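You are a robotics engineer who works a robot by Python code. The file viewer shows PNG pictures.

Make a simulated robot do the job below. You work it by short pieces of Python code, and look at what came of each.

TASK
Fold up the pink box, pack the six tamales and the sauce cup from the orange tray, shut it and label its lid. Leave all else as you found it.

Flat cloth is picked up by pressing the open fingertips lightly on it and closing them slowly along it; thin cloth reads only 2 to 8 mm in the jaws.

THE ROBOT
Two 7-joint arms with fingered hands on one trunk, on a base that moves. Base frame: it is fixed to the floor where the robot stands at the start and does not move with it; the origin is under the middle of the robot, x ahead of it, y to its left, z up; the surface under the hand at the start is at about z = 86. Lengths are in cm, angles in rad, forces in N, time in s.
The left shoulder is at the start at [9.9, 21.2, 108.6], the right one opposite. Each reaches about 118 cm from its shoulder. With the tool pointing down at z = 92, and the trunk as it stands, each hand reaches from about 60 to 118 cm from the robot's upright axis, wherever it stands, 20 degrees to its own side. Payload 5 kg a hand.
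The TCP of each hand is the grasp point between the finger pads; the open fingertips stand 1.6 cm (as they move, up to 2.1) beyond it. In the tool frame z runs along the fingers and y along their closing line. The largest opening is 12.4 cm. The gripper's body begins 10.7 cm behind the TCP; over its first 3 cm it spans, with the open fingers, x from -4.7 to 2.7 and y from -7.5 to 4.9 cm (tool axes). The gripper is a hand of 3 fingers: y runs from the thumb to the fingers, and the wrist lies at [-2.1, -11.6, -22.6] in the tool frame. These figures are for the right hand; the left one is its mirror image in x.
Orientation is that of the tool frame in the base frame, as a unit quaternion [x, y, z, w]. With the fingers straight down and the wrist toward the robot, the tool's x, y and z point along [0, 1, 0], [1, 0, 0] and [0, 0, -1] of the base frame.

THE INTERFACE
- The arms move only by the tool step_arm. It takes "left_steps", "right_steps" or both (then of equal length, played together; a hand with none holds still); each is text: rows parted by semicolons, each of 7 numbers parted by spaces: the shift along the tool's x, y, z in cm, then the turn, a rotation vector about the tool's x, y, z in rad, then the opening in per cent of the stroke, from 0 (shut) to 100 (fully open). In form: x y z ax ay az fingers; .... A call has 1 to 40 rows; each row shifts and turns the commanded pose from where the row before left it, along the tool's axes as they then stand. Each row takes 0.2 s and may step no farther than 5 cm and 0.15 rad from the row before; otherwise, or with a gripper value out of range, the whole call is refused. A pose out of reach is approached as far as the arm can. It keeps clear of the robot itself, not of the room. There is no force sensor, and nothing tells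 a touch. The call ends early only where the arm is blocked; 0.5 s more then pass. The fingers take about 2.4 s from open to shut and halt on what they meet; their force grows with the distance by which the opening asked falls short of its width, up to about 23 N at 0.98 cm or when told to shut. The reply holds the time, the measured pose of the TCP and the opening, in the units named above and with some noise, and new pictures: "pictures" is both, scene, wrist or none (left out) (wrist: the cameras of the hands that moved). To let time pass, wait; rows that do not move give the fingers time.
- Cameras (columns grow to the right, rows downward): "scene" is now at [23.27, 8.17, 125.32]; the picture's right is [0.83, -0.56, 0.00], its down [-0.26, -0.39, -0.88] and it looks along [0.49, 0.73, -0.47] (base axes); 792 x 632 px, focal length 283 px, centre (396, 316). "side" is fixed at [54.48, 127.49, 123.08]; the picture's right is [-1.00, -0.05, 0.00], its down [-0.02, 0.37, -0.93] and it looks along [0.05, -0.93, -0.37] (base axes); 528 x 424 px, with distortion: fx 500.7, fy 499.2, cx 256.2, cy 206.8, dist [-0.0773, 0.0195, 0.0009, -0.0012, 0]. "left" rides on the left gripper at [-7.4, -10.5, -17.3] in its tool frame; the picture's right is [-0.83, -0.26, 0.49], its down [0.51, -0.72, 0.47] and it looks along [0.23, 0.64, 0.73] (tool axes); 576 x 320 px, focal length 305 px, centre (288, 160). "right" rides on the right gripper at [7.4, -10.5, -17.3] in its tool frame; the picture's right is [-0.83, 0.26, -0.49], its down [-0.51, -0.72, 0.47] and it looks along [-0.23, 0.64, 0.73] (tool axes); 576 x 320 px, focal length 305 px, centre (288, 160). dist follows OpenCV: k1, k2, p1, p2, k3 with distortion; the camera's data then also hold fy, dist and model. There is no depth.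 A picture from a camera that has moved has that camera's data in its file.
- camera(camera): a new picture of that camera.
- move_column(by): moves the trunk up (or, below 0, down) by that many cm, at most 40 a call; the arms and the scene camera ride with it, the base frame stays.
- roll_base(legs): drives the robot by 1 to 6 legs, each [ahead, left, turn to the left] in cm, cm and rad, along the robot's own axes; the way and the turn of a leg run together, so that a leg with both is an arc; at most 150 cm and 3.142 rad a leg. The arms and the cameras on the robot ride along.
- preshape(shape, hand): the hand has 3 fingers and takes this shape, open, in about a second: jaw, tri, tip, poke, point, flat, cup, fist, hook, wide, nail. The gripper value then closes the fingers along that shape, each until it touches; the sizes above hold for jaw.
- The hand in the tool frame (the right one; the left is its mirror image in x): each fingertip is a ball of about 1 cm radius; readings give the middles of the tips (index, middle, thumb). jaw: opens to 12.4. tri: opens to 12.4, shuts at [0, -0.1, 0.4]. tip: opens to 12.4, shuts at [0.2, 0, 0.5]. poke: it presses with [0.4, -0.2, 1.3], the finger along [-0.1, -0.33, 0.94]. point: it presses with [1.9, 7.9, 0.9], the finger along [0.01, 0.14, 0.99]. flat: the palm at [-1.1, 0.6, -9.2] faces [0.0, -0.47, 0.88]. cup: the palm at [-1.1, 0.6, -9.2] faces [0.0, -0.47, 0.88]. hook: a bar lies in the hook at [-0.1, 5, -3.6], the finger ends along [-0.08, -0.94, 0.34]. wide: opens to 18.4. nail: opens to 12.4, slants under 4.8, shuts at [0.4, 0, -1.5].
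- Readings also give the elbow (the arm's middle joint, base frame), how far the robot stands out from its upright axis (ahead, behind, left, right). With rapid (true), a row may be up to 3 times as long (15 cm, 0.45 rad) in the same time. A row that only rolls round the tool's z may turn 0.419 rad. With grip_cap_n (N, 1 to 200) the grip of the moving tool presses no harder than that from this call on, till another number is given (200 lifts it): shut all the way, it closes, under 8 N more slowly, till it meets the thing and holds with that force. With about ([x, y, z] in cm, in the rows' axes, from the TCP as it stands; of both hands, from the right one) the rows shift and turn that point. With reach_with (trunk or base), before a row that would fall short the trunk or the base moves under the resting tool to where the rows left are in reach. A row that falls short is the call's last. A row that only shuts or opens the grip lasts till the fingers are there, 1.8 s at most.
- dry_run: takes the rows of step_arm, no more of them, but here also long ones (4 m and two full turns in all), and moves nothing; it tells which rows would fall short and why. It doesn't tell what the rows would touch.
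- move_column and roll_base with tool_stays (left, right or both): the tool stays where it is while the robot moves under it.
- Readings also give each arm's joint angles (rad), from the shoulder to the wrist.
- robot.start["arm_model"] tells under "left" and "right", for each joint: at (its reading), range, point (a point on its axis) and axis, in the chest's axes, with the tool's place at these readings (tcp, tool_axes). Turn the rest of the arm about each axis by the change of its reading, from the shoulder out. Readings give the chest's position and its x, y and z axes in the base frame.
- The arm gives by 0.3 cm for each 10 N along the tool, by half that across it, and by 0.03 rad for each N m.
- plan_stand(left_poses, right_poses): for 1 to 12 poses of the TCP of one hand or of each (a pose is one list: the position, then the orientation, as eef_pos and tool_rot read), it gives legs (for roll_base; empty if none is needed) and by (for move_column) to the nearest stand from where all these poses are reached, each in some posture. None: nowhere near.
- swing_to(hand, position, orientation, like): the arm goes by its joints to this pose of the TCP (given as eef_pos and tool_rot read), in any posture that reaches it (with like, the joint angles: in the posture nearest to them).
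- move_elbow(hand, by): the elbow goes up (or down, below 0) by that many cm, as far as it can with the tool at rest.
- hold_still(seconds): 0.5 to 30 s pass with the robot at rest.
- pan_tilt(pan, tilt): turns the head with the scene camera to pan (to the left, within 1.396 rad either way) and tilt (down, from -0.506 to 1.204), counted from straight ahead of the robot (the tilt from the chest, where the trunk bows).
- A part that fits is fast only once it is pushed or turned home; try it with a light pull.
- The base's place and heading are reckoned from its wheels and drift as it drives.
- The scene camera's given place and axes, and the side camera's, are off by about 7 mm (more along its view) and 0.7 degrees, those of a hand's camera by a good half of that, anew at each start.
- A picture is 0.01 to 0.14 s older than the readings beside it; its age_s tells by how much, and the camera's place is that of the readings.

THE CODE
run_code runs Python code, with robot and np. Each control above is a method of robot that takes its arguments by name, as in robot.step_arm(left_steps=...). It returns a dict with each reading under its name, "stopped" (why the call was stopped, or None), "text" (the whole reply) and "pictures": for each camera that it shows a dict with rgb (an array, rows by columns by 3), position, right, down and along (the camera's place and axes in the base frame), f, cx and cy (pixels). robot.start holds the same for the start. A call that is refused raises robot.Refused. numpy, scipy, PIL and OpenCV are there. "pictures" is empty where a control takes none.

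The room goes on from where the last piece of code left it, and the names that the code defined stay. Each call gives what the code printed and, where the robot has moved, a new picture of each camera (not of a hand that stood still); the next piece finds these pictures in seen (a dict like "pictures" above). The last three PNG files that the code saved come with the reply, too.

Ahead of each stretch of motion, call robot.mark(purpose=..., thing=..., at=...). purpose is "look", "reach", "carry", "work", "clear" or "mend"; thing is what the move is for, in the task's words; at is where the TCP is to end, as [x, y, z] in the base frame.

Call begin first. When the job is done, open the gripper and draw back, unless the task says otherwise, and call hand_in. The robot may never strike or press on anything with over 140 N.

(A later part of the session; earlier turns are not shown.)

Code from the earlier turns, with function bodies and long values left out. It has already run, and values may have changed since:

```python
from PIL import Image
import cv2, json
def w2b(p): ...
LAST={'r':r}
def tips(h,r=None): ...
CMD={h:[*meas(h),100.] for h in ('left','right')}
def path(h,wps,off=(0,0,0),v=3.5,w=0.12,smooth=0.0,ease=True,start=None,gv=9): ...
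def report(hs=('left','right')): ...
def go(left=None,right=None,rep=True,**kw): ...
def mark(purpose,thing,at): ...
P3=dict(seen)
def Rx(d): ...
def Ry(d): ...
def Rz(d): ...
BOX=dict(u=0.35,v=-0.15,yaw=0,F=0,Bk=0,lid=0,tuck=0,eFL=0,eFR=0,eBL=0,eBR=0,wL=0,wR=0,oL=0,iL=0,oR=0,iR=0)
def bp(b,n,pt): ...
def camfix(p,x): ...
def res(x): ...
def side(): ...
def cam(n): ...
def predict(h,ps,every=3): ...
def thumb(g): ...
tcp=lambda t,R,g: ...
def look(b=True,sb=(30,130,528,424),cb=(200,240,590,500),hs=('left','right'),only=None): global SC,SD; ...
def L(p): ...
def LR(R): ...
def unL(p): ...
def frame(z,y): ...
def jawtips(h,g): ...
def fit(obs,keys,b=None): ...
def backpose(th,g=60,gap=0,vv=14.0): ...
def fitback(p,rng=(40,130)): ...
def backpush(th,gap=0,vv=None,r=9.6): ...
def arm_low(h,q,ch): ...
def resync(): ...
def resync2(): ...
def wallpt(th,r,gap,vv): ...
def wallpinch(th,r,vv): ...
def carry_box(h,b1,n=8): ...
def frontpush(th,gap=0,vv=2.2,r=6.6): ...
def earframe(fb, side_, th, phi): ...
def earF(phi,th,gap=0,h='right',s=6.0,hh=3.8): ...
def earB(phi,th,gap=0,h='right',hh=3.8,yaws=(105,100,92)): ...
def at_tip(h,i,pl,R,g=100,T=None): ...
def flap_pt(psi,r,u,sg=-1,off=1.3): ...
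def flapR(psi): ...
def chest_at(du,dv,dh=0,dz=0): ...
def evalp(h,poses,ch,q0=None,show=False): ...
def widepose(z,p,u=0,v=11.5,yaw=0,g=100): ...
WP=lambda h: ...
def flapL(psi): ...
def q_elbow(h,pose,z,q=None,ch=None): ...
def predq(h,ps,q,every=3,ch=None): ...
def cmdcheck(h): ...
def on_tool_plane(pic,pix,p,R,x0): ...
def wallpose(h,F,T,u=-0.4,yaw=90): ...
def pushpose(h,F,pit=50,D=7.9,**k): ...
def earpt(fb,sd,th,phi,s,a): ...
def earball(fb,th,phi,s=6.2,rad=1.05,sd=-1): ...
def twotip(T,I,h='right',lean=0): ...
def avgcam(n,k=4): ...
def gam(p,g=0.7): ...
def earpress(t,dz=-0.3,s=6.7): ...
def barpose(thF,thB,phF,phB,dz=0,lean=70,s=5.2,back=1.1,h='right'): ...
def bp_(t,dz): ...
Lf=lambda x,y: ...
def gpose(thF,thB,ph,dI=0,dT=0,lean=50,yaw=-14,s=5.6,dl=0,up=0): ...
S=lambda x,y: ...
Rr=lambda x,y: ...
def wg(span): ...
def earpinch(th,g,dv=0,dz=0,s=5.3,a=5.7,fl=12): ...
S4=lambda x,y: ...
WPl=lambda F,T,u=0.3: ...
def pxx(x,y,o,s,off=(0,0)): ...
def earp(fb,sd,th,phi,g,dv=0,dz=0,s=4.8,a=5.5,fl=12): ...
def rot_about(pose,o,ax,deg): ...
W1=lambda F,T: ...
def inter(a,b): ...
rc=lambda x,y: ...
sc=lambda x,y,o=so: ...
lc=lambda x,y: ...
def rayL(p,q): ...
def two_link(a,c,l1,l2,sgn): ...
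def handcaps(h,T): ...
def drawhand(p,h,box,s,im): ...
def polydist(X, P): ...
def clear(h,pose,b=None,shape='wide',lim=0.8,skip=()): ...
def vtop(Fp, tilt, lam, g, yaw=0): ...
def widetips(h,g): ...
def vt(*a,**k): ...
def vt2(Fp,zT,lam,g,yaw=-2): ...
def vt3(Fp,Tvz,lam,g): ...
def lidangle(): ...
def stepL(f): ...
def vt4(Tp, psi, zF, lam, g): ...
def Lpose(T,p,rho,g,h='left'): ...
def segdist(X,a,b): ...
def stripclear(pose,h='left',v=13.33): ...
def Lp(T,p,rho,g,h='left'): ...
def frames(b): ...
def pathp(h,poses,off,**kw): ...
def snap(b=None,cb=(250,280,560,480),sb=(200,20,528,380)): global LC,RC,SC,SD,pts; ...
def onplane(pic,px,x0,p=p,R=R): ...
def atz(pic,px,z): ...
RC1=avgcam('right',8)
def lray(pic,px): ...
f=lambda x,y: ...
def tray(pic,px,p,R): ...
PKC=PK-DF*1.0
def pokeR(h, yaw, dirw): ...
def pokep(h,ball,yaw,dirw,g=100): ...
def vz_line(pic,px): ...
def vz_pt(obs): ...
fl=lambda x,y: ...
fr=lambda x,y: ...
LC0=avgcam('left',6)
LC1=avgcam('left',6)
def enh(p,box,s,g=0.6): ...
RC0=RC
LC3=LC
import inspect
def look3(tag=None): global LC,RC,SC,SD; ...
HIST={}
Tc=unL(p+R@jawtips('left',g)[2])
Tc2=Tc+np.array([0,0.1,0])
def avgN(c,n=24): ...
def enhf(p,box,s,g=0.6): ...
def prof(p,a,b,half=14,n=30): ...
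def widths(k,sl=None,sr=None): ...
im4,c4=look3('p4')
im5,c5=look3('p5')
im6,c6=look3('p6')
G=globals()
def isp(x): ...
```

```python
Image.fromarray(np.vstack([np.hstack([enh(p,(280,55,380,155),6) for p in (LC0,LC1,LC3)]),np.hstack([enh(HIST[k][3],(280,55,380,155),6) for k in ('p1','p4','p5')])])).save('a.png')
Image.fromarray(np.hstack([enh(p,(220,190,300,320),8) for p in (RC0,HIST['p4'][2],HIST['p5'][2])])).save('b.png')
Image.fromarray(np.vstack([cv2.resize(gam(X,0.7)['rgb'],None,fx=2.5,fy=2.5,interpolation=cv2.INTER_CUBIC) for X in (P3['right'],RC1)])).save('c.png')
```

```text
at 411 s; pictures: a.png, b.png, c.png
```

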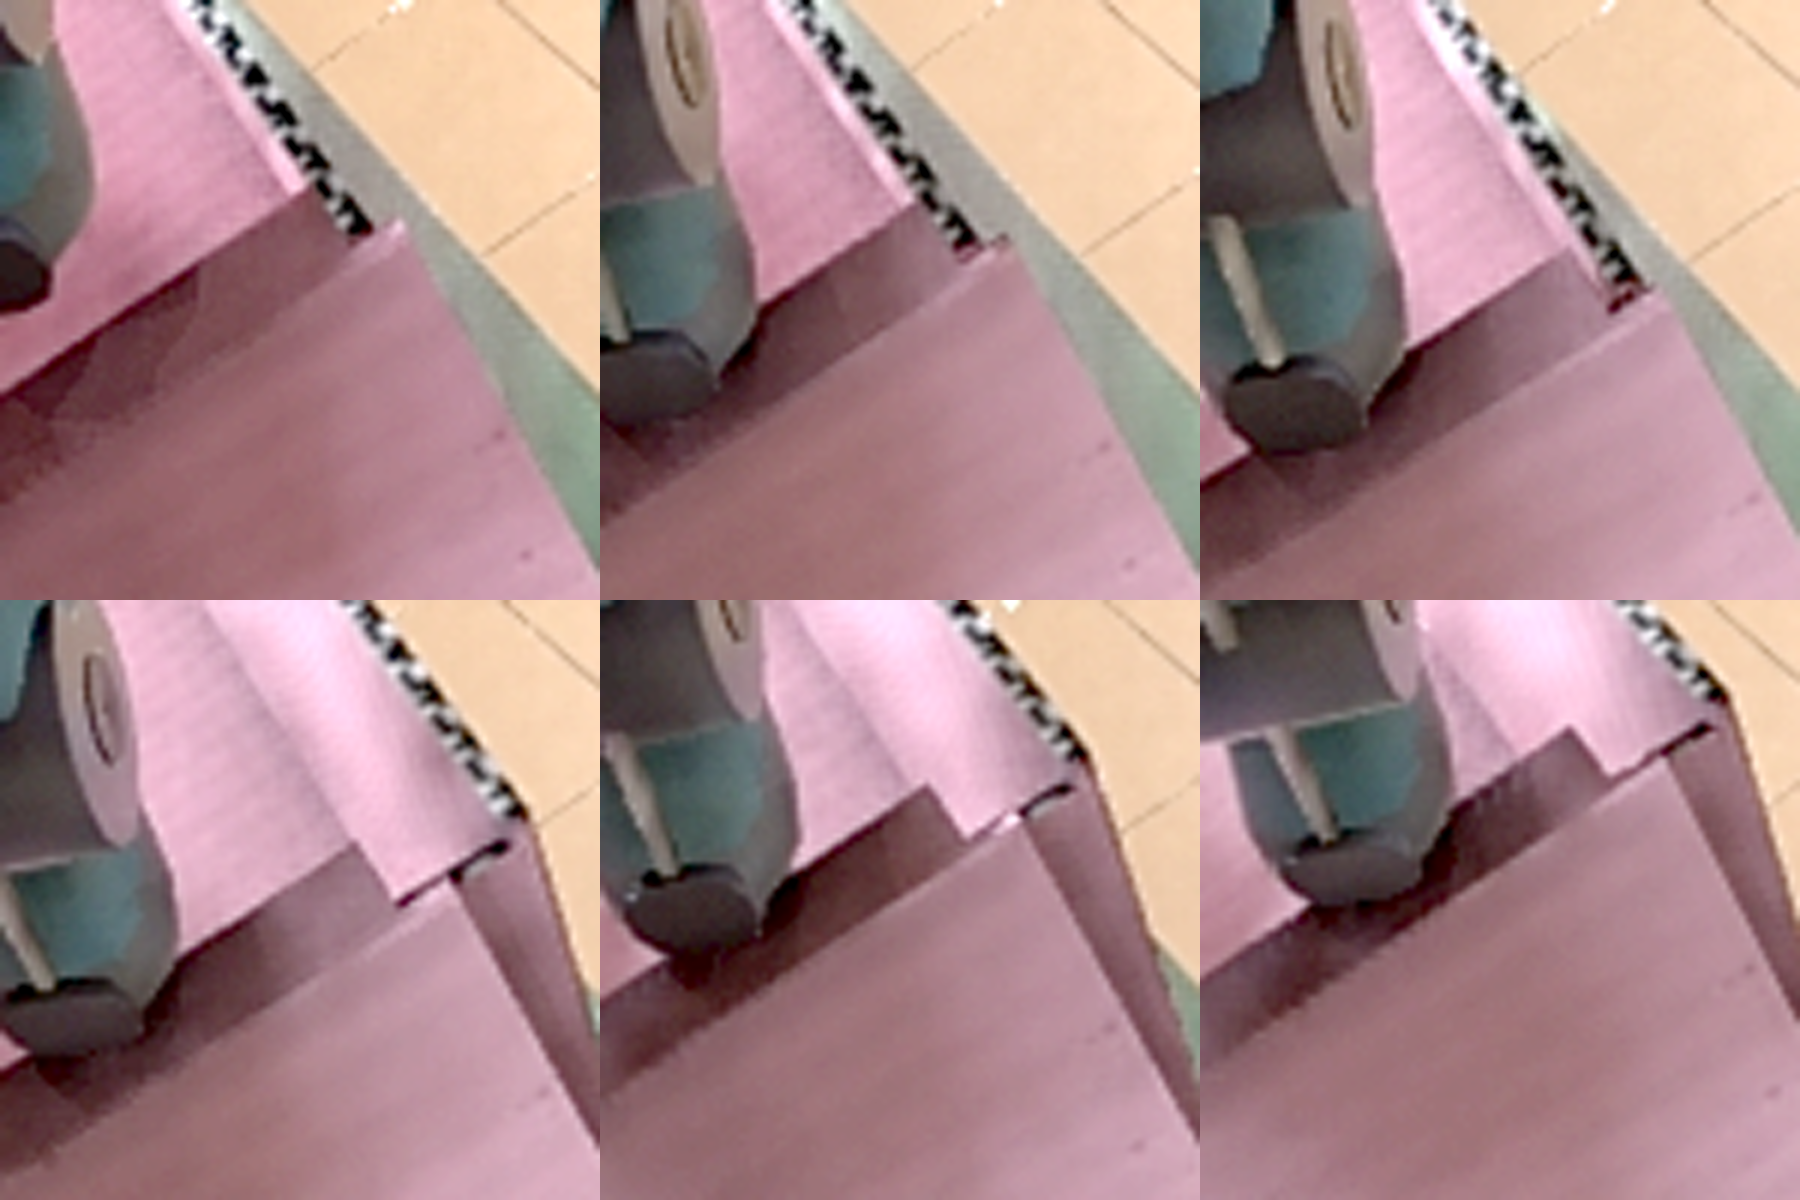

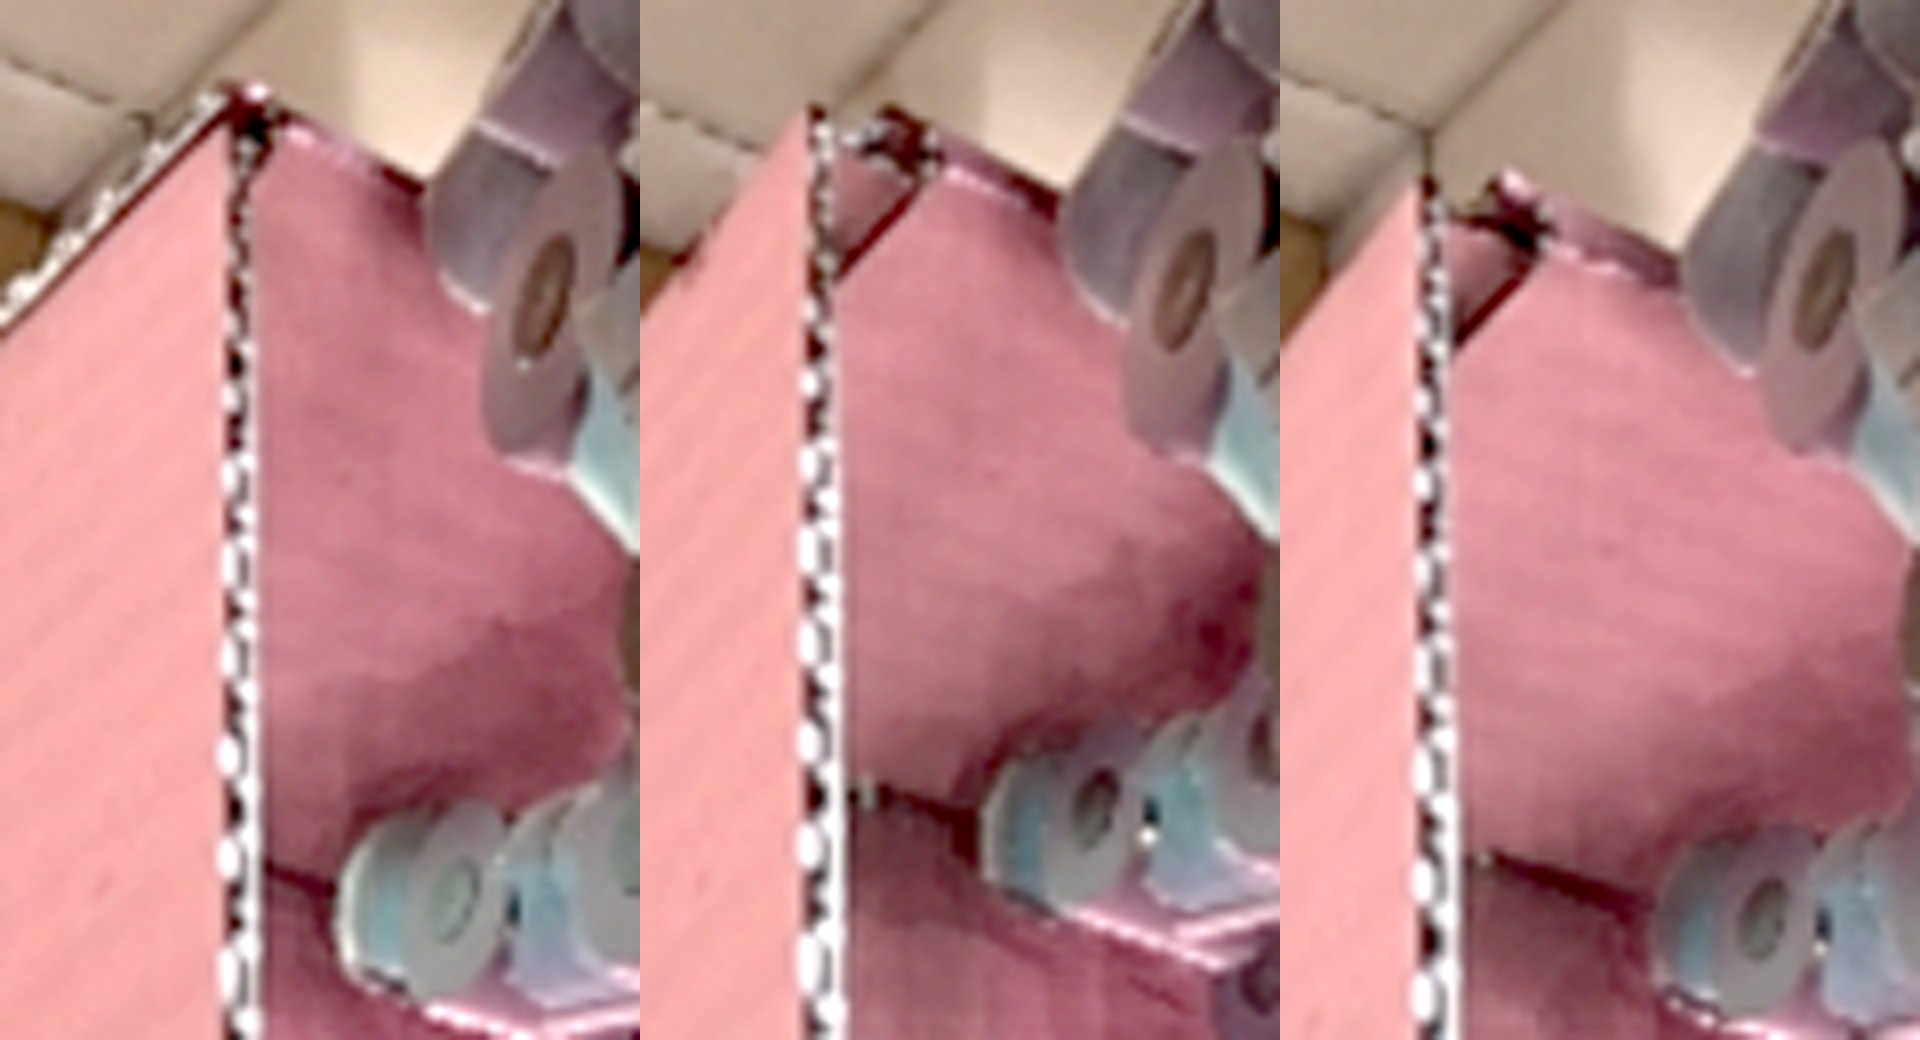

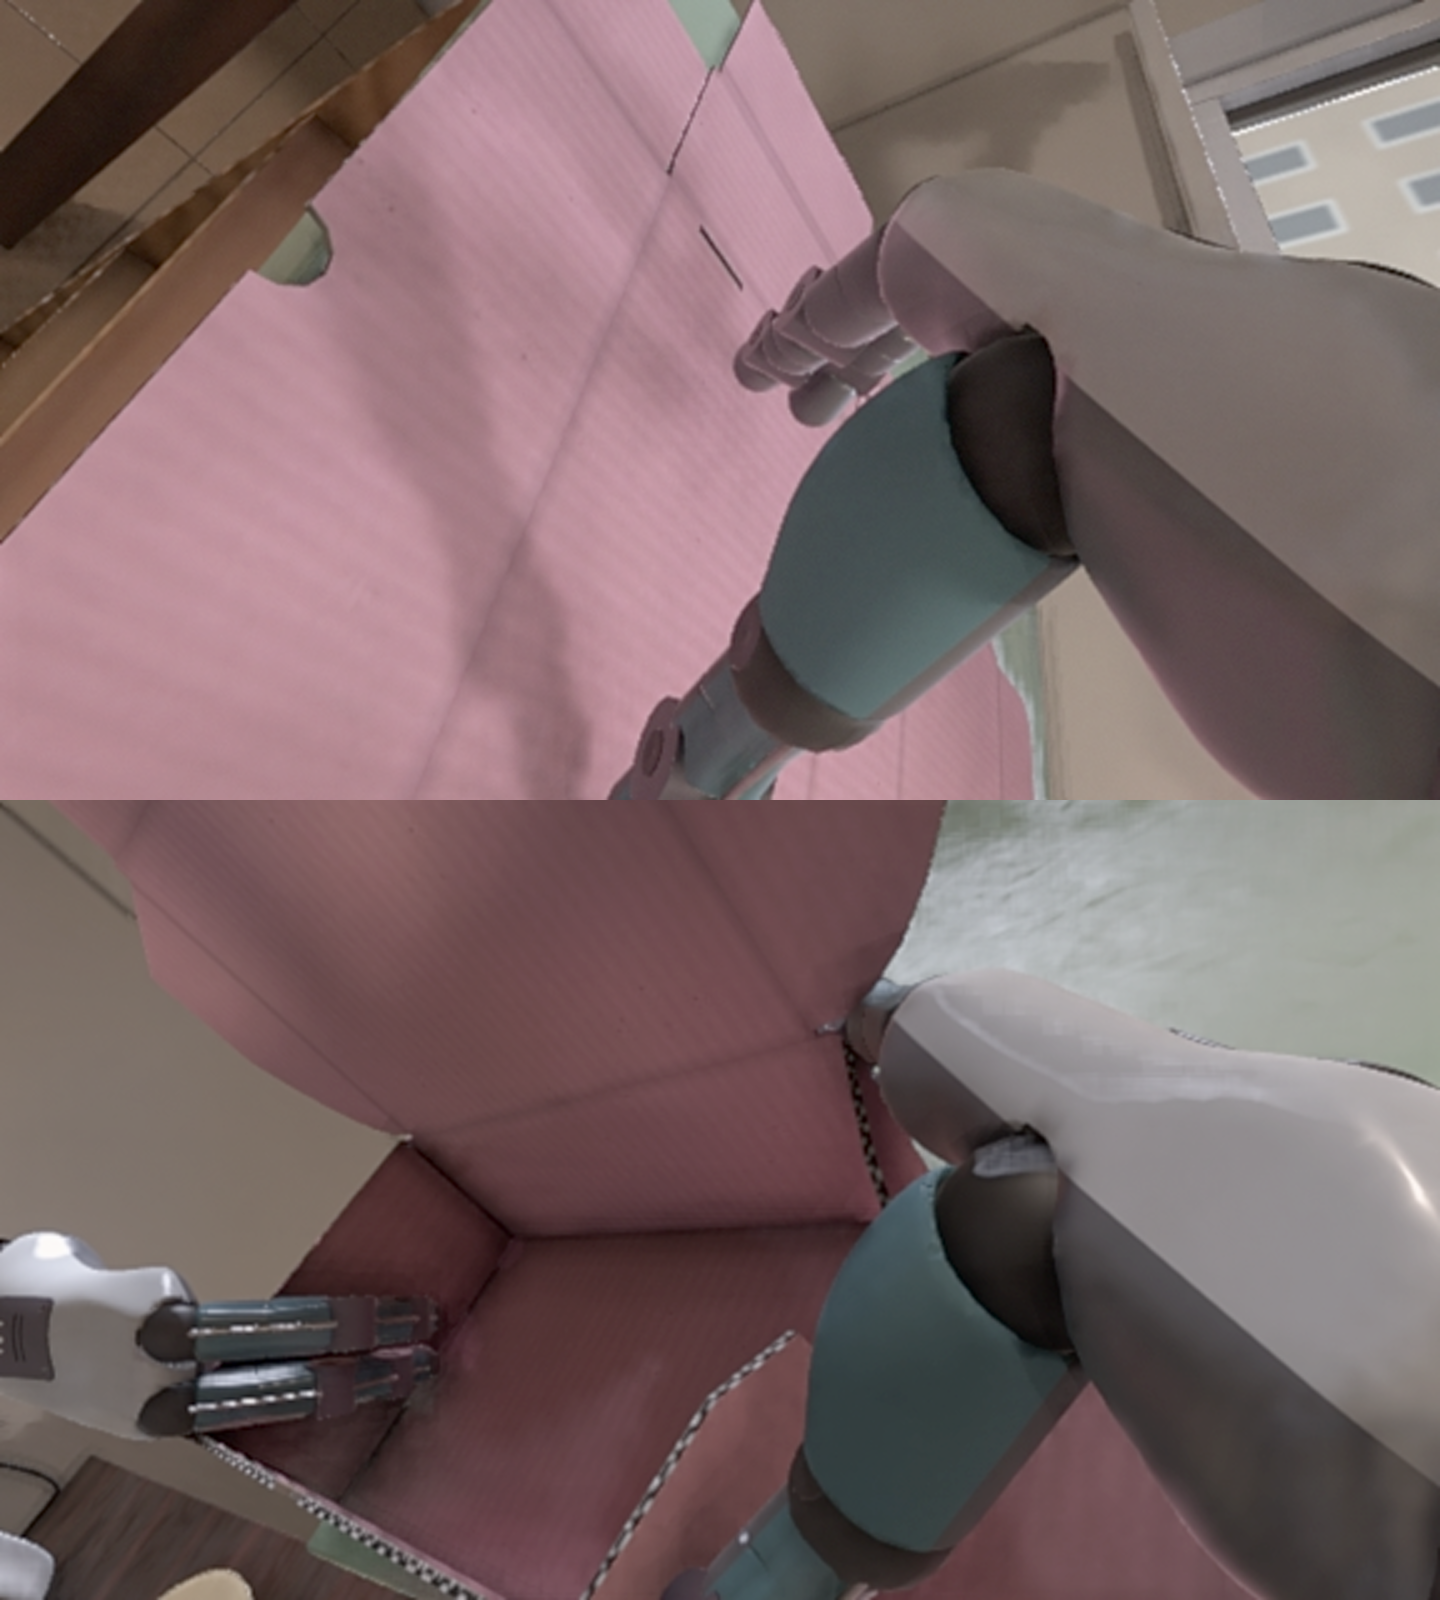

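```python
sd=lambda k:HIST[k][1]
for k,(b_,f_) in {'p1':((165,650),(720,563)),'p4':((173,654),(718,562)),'p6':((185,652),(720,553))}.items():
    B_w=atz(sd(k),pxx(*b_,(340,190),5),0.0);F_w=atz(sd(k),pxx(*f_,(340,190),5),0.0)
    d=B_w-F_w;print(k,unL(B_w).round(2),unL(F_w).round(2),'yaw',np.degrees(np.arctan2(d[1],d[0])).round(1))
# left camera: top outer corner of the left wall and a second point on the crease
for k,(a_,b_) in {'p1':((570,312),(0,678)),'p4':((542,255),(0,612)),'p6':((625,205),(0,632))}.items():
    P_=HIST[k][3];A=atz(P_,pxx(*a_,(260,50),6,(-10,-12)),8.45);B=atz(P_,pxx(*b_,(260,50),6,(-10,-12)),8.45);d=B-A
    print(k,unL(A).round(2),unL(B).round(2),np.degrees(np.arctan2(d[1],d[0])).round(1))
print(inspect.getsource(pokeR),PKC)
```

```text
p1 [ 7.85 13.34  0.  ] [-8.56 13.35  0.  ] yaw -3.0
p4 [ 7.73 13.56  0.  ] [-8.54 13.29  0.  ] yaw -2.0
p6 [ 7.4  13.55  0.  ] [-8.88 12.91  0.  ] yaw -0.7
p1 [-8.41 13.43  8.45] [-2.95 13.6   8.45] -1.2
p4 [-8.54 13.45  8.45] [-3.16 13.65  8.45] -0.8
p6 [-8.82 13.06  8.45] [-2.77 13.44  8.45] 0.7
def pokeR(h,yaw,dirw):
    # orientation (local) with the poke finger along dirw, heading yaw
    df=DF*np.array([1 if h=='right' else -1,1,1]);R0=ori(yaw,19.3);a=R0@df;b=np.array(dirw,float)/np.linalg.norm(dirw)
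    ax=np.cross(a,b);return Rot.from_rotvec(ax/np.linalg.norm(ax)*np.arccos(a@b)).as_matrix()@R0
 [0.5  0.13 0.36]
at 411 s; pictures: none, as the robot has not moved
```

```python
def setbox(yaw,pl_new,pW):
    BOX['yaw']=yaw;c=np.array(pW)-Rz(yaw)@np.array(pl_new,float);BOX['u'],BOX['v']=c[0],c[1]
pW=L(np.array([-0.38,13.63,0]));setbox(-0.7,(0,13.75,0),pW);Q=Rz(BOX['yaw'])
print({k:round(float(BOX[k]),2) for k in('u','v','yaw')},[unL(t).round(2) for t in tips('left')],unL(CMD['left'][0]+CMD['left'][1]@jawtips('left',16)[2]).round(2))
T0=np.array([0.3,14.55,1.75])
mark('work','top of the left side wall of the pink box',L(np.array([-5.8,12.33,8.9])))
pr=pathp('right',[pokep('right',(-5.8,12.4,10.3),78,(0.22,0,-1)),pokep('right',(-5.8,12.33,8.9),78,(0.22,0,-1))],PKC,v=0.45)
go(right=pr,left=path('left',[Lp(T0,3,0,16)],v=0.15),rep=False)
mark('work','inner wall of the pink box, left side',Lp(T0,3,0,8)[0])
T1=T0+np.array([0,0.2,0])
go(left=[Lp(T0+(T1-T0)*s,3,0,g_) for s,g_ in ((0.2,13),(0.5,10.5),(0.8,8),(1,8),(1,8))]);report(('right',))
im7,c7=look3('p7')
Image.fromarray(im7).save('a.png')
def cmp(keys,name='b.png'):
    Image.fromarray(np.vstack([np.hstack([enh(HIST[k][2],(222,192,278,240),10) for k in keys]),np.hstack([enh(HIST[k][2],(222,272,278,320),10) for k in keys])])).save(name)
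cmp(('p4','p5','p7'))
```

```text
{'u': -6.47, 'v': 12.08, 'yaw': -0.7} [array([-0.64, 10.81,  2.  ]), array([ 1.81, 10.56,  1.96]), array([ 0.41, 14.37,  1.88])] [ 0.12 14.61  1.75]
left tcp [-5.89 25.27  2.32] err [0.11 0.01 0.09] rot err [ 0.08 -0.12 -0.23] w 1.26 elbow [-44.  53.  16.] q [ 0.71  0.93 -0.3   1.87  1.64 -1.49 -1.1 ]
   tips [[-6.73, 23.95, 1.94], [-4.34, 23.92, 2.06], [-5.86, 26.46, 2.07]]
right tcp [-11.72  24.04  10.1 ] err [-0.01 -0.09  0.86] rot err [ 0.43 -0.09  0.08] w 0.0 elbow [-14. -39.  25.] q [ 1.58  0.33 -1.56  2.03  0.65 -0.7   0.51]
   tips [[-12.01, 24.39, 9.78], [-11.54, 21.42, 15.29], [-13.56, 22.12, 14.44]]
R ball [-5.7  12.24  9.78] L tips [array([-0.41, 11.87,  1.94]), array([ 1.98, 11.86,  2.06]), array([ 0.43, 14.38,  2.07])]
at 415 s; pictures: scene, right, left, side, a.png, b.png
```

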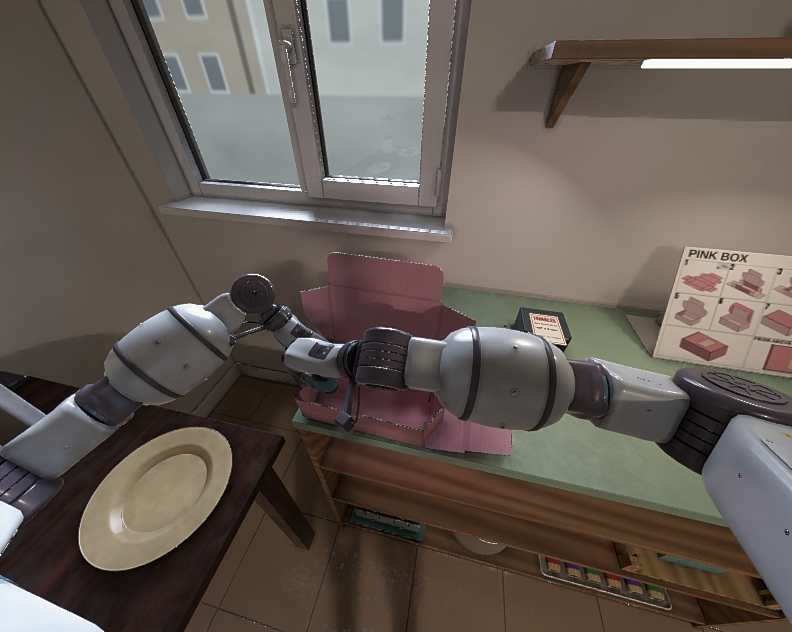

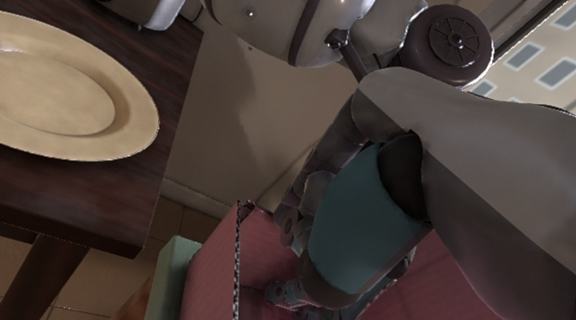

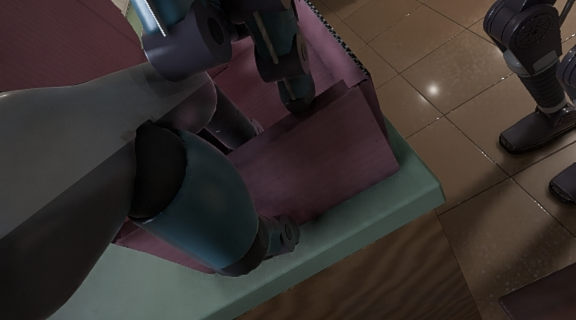

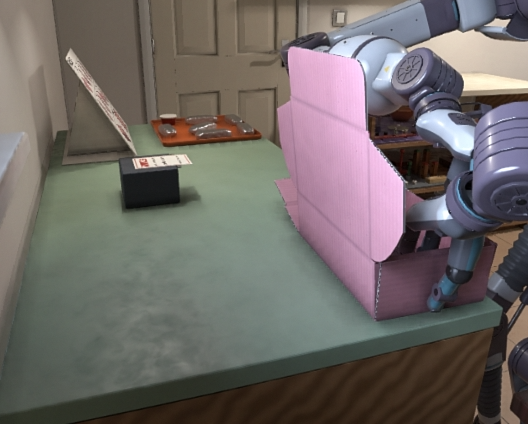

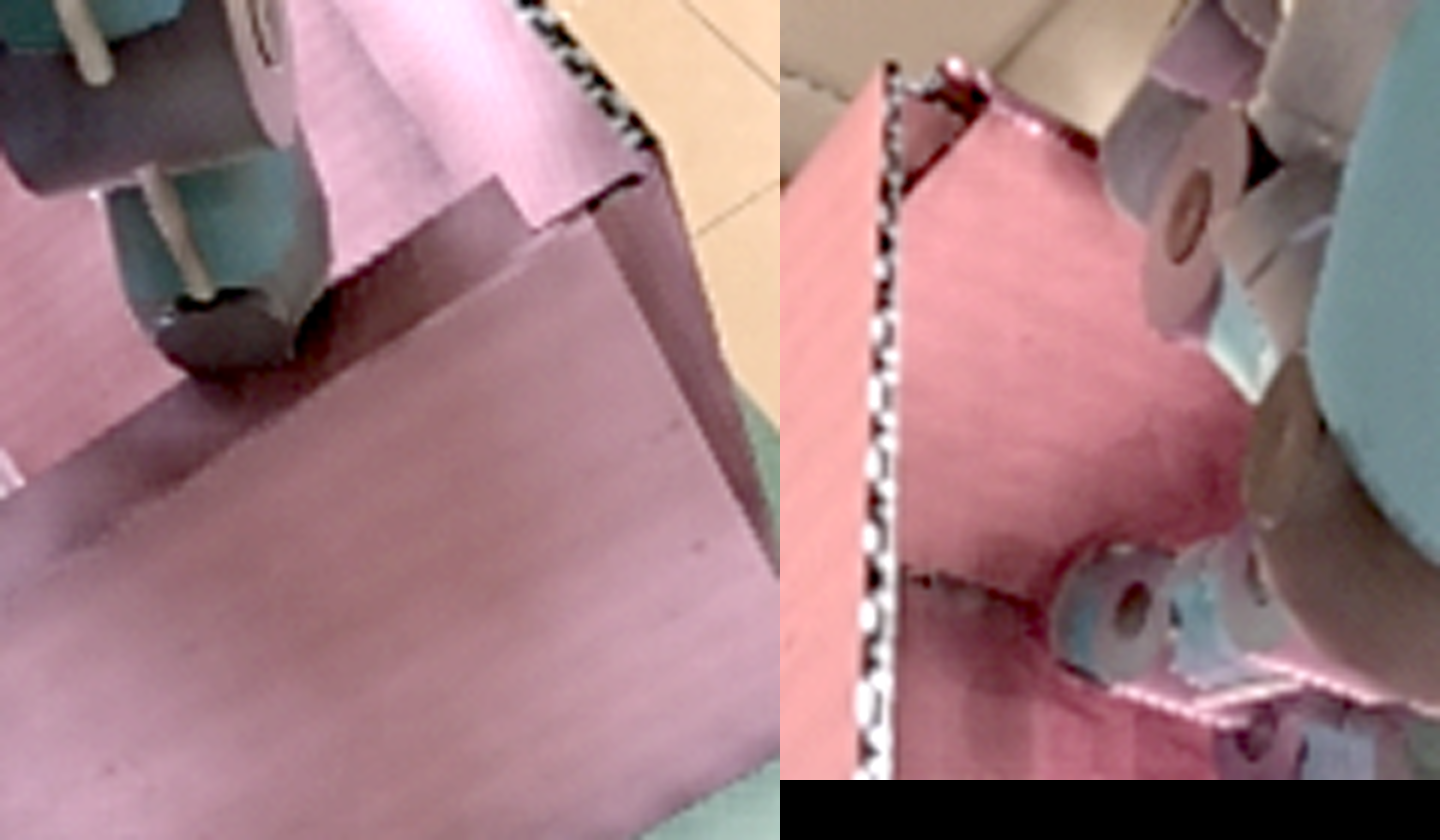

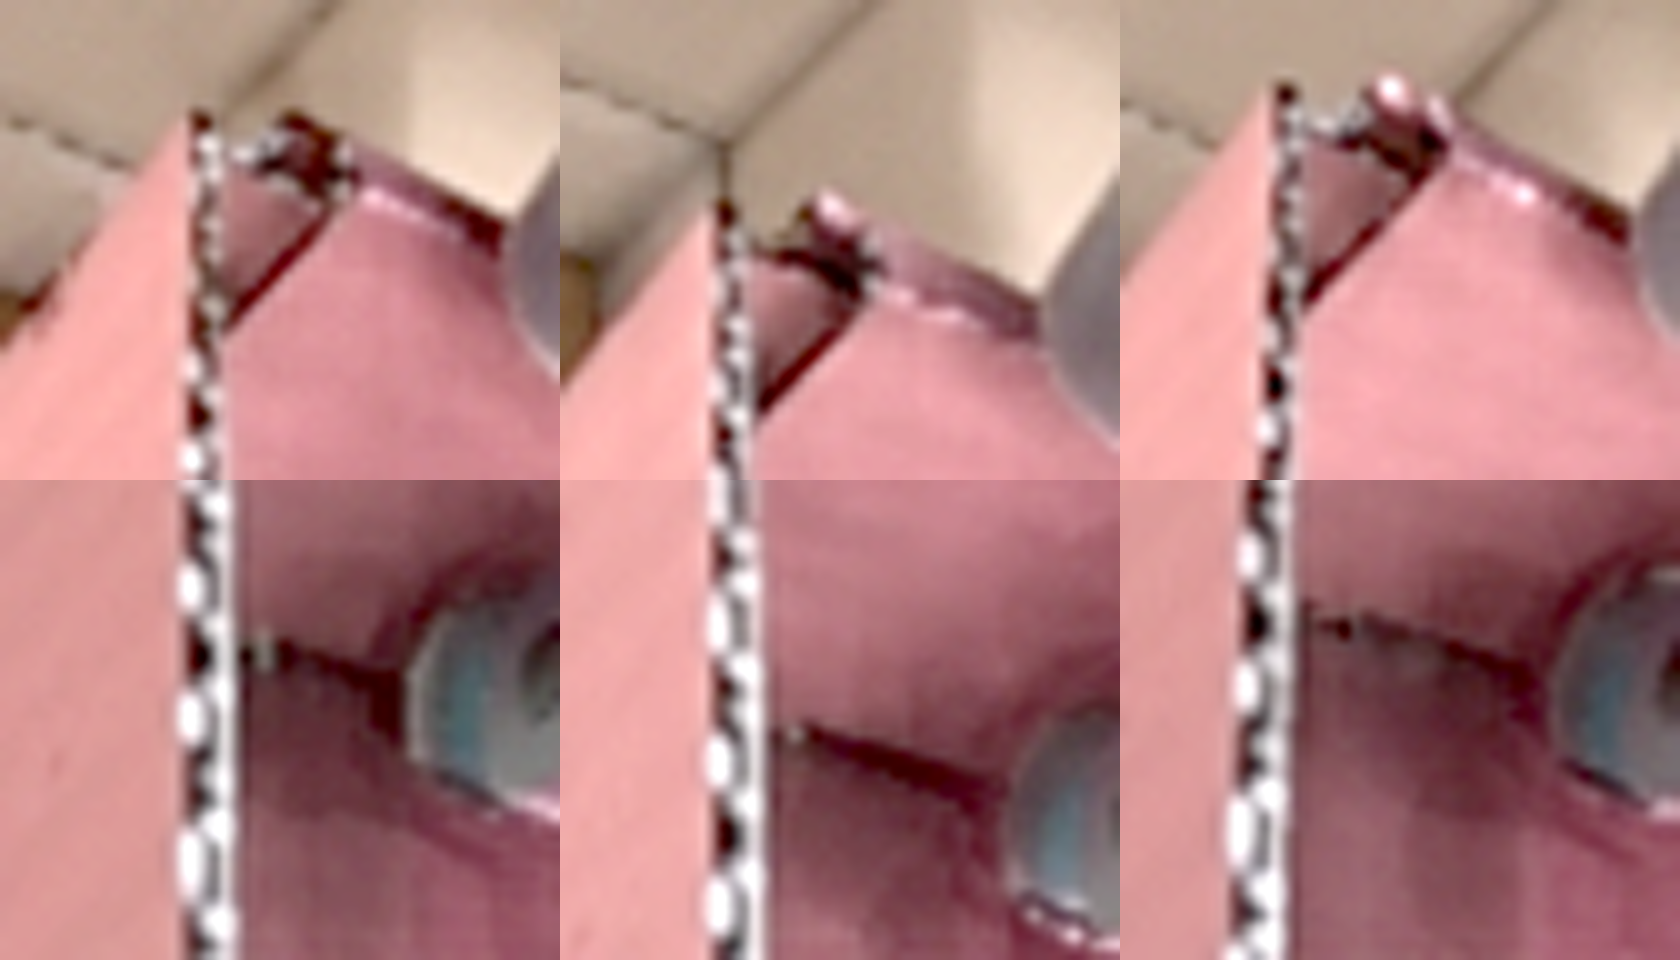

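```python
mark('work','top of the left side wall of the pink box',L(np.array([-5.6,12.25,7.85])))
go(right=pathp('right',[pokep('right',(-5.62,12.25,7.85),78,(0.22,0,-1))],PKC,v=0.3));report(('left',))
im8,c8=look3('p8')
Image.fromarray(im8).save('a.png');cmp(('p5','p7','p8'));Image.fromarray(np.hstack([c7,c8])).save('c.png')
```

```text
right tcp [-11.74  23.99  10.04] err [-0.21 -0.06  1.85] rot err [1.43 0.1  0.21] w 0.0 elbow [-14. -39.  25.] q [ 1.57  0.34 -1.56  2.02  0.65 -0.68  0.51]
   tips [[-11.96, 24.38, 9.76], [-11.54, 21.27, 15.18], [-13.56, 21.98, 14.35]]
left tcp [-6.14 25.16  2.36] err [-0.14 -0.1   0.13] rot err [ 0.08 -0.12 -0.23] w 0.98 elbow [-44.  53.  16.] q [ 0.71  0.93 -0.3   1.87  1.64 -1.49 -1.1 ]
   tips [[-6.98, 23.72, 1.96], [-4.58, 23.79, 1.92], [-6.13, 26.58, 1.99]]
R ball [-5.64 12.23  9.76] L tips [array([-0.65, 11.63,  1.96]), array([ 1.74, 11.73,  1.92]), array([ 0.16, 14.5 ,  1.99])]
at 417 s; pictures: scene, left, side, a.png, b.png, c.png
```

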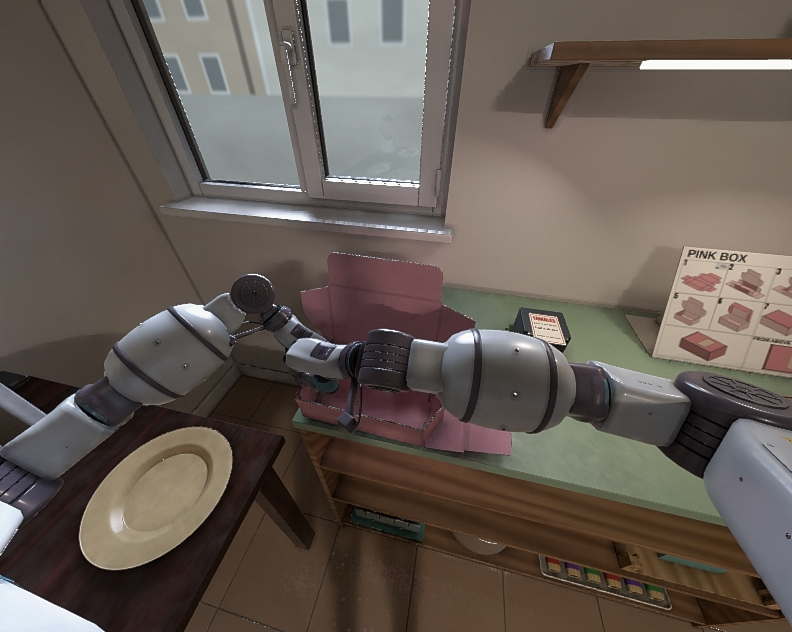

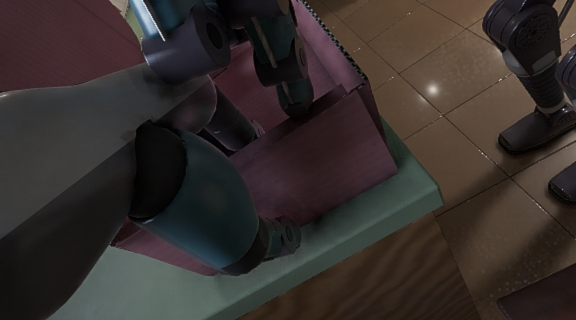

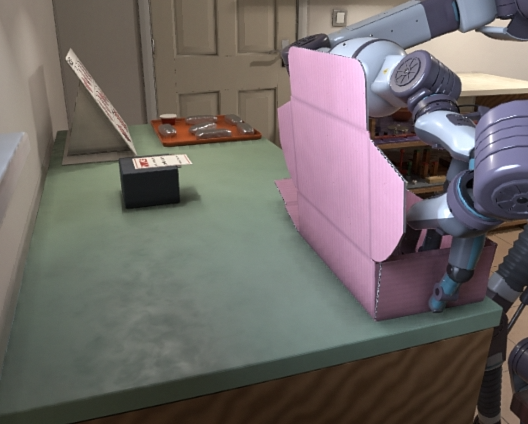

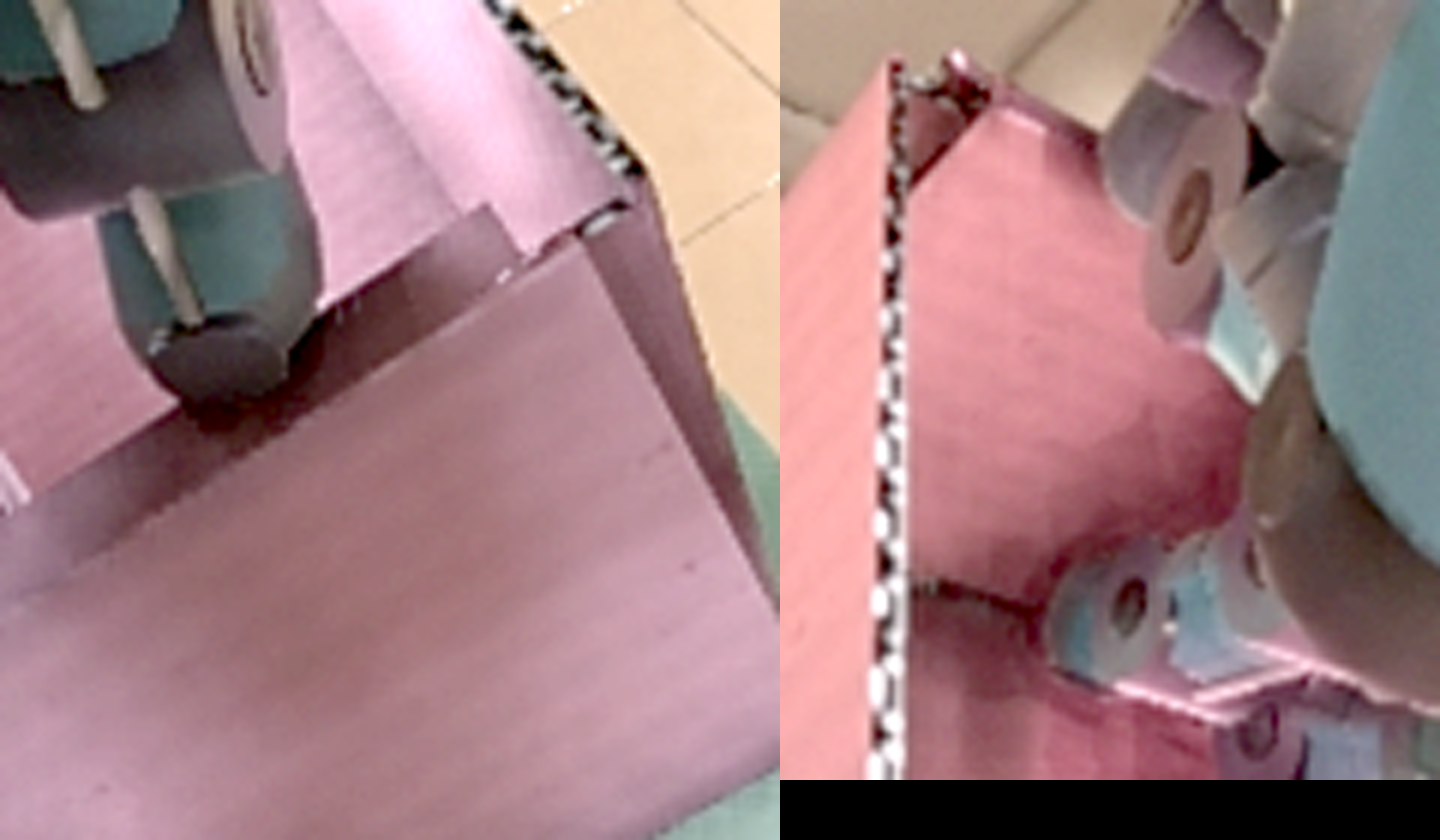

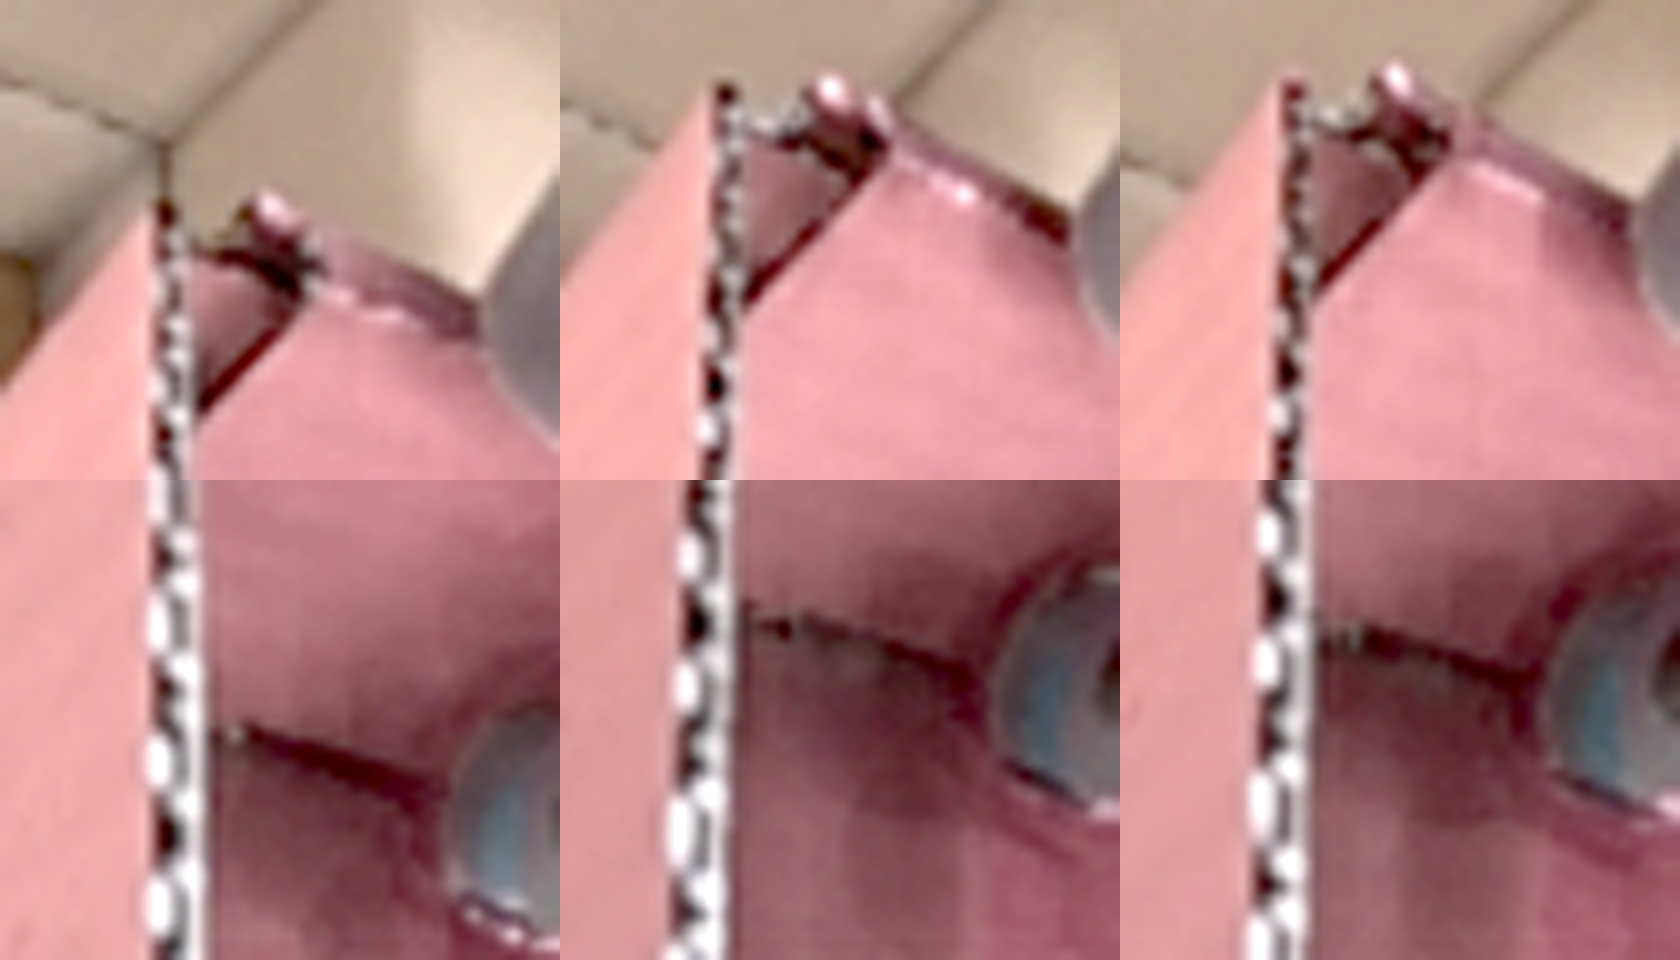

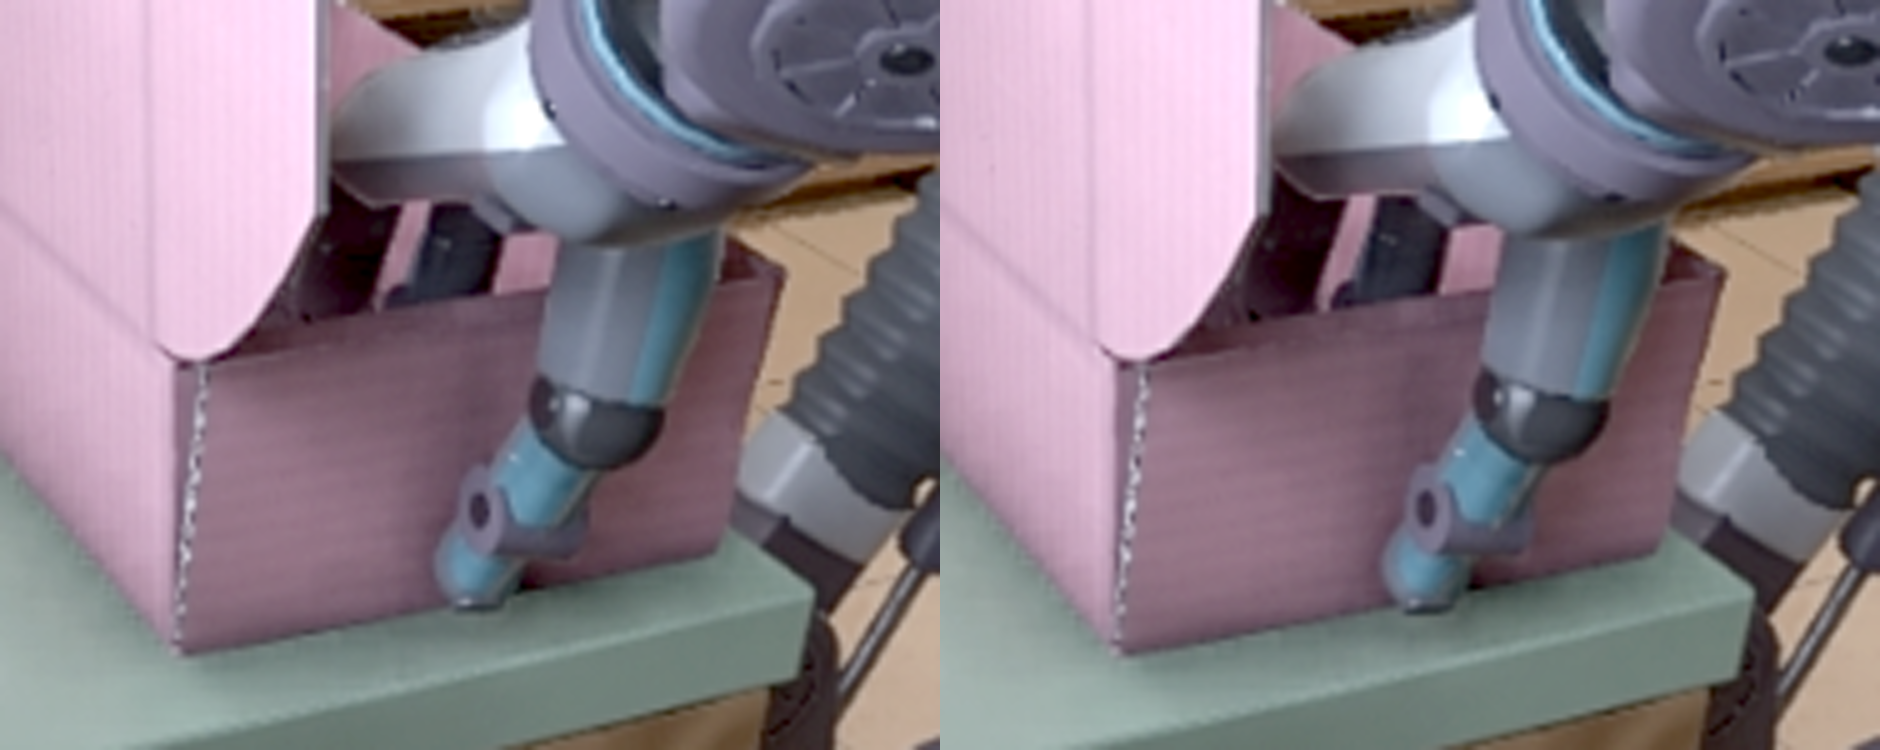

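```python
r=robot.camera(camera='left');print([k for k in r if k not in('text','pictures')])
def avgread(n=20):
    rs=[robot.camera(camera='left') for _ in range(n)];out={}
    for k in rs[0]:
        try: out[k]=np.mean([np.array(x[k],float) for x in rs],0);out[k+'_sd']=np.std([np.array(x[k],float) for x in rs],0)
        except Exception: pass
    return out
A8=avgread()
for k in A8:
    if 'left' in k and ('grip' in k or 'tips' in k or 'eef' in k): print(k,np.round(A8[k],2).tolist())
print(jawtips('left',8).round(2))
for k in HIST: print(k,[HIST[k][4][x] for x in HIST[k][4] if x.startswith('left') and ('grip' in x or 'tips' in x)])
```

```text
['stopped', 'taken']
[[-0.82  1.49  0.5 ]
 [ 1.55  1.49  0.5 ]
 [ 0.   -1.59  0.4 ]]
p0 [1.73, [[-0.75, 1.7, 0.37], [1.48, 1.7, 0.55], [0.05, -1.95, 0.29]]]
p1 [1.79, [[-0.76, 1.74, 0.51], [1.51, 1.58, 0.46], [-0.02, -2.14, 0.3]]]
p2 [1.13, [[-0.76, 1.19, 0.43], [1.53, 1.28, 0.46], [0.0, -1.28, 0.25]]]
p3 [1.02, [[-0.76, 1.27, 0.4], [1.62, 1.32, 0.43], [0.01, -1.18, 0.15]]]
p4 [0.98, [[-0.89, 1.28, 0.47], [1.58, 1.25, 0.45], [0.02, -1.29, 0.22]]]
p5 [2.13, [[-0.89, 1.8, 0.34], [1.61, 1.85, 0.34], [0.02, -1.87, 0.18]]]
p6 [2.07, [[-0.89, 1.8, 0.34], [1.57, 1.95, 0.38], [0.01, -1.8, 0.27]]]
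p7 [1.26, [[-0.82, 1.31, 0.45], [1.57, 1.31, 0.33], [0.01, -1.2, 0.19]]]
p8 [0.98, [[-0.81, 1.43, 0.47], [1.58, 1.32, 0.51], [-0.01, -1.44, 0.3]]]
at 417 s; pictures: none, as the robot has not moved
```

```python
mark('clear','top of the left side wall of the pink box',L(np.array([-5.8,12.3,10.4])))
go(right=pathp('right',[pokep('right',(-5.75,12.3,10.4),78,(0.22,0,-1))],PKC,v=0.6));report(('left',))
im9,c9=look3('p9')
Image.fromarray(im9).save('a.png');cmp(('p7','p8','p9'));print(LAST['r']['left_fingertips'])
```

```text
right tcp [-11.64  23.93  10.79] err [ 0.03 -0.17  0.05] rot err [-0.04  0.02  0.16] w 0.0 elbow [-13. -39.  26.] q [ 1.61  0.33 -1.56  2.04  0.67 -0.71  0.52]
   tips [[-12.04, 24.06, 10.41], [-11.44, 21.34, 16.0], [-13.46, 22.03, 15.01]]
left tcp [-5.91 25.31  2.28] err [0.09 0.05 0.05] rot err [ 0.1  -0.01 -0.24] w 1.15 elbow [-44.  54.  16.] q [ 0.72  0.94 -0.3   1.87  1.64 -1.5  -1.1 ]
   tips [[-6.74, 23.87, 1.88], [-4.32, 23.95, 1.78], [-5.86, 26.9, 1.96]]
R ball [-5.72 11.91 10.41] L tips [array([-0.42, 11.78,  1.88]), array([ 2.  , 11.89,  1.78]), array([ 0.42, 14.83,  1.96])]
[[-0.81, 1.43, 0.47], [1.61, 1.31, 0.57], [0.02, -1.61, 0.24]]
at 419 s; pictures: scene, right, side, a.png, b.png
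```

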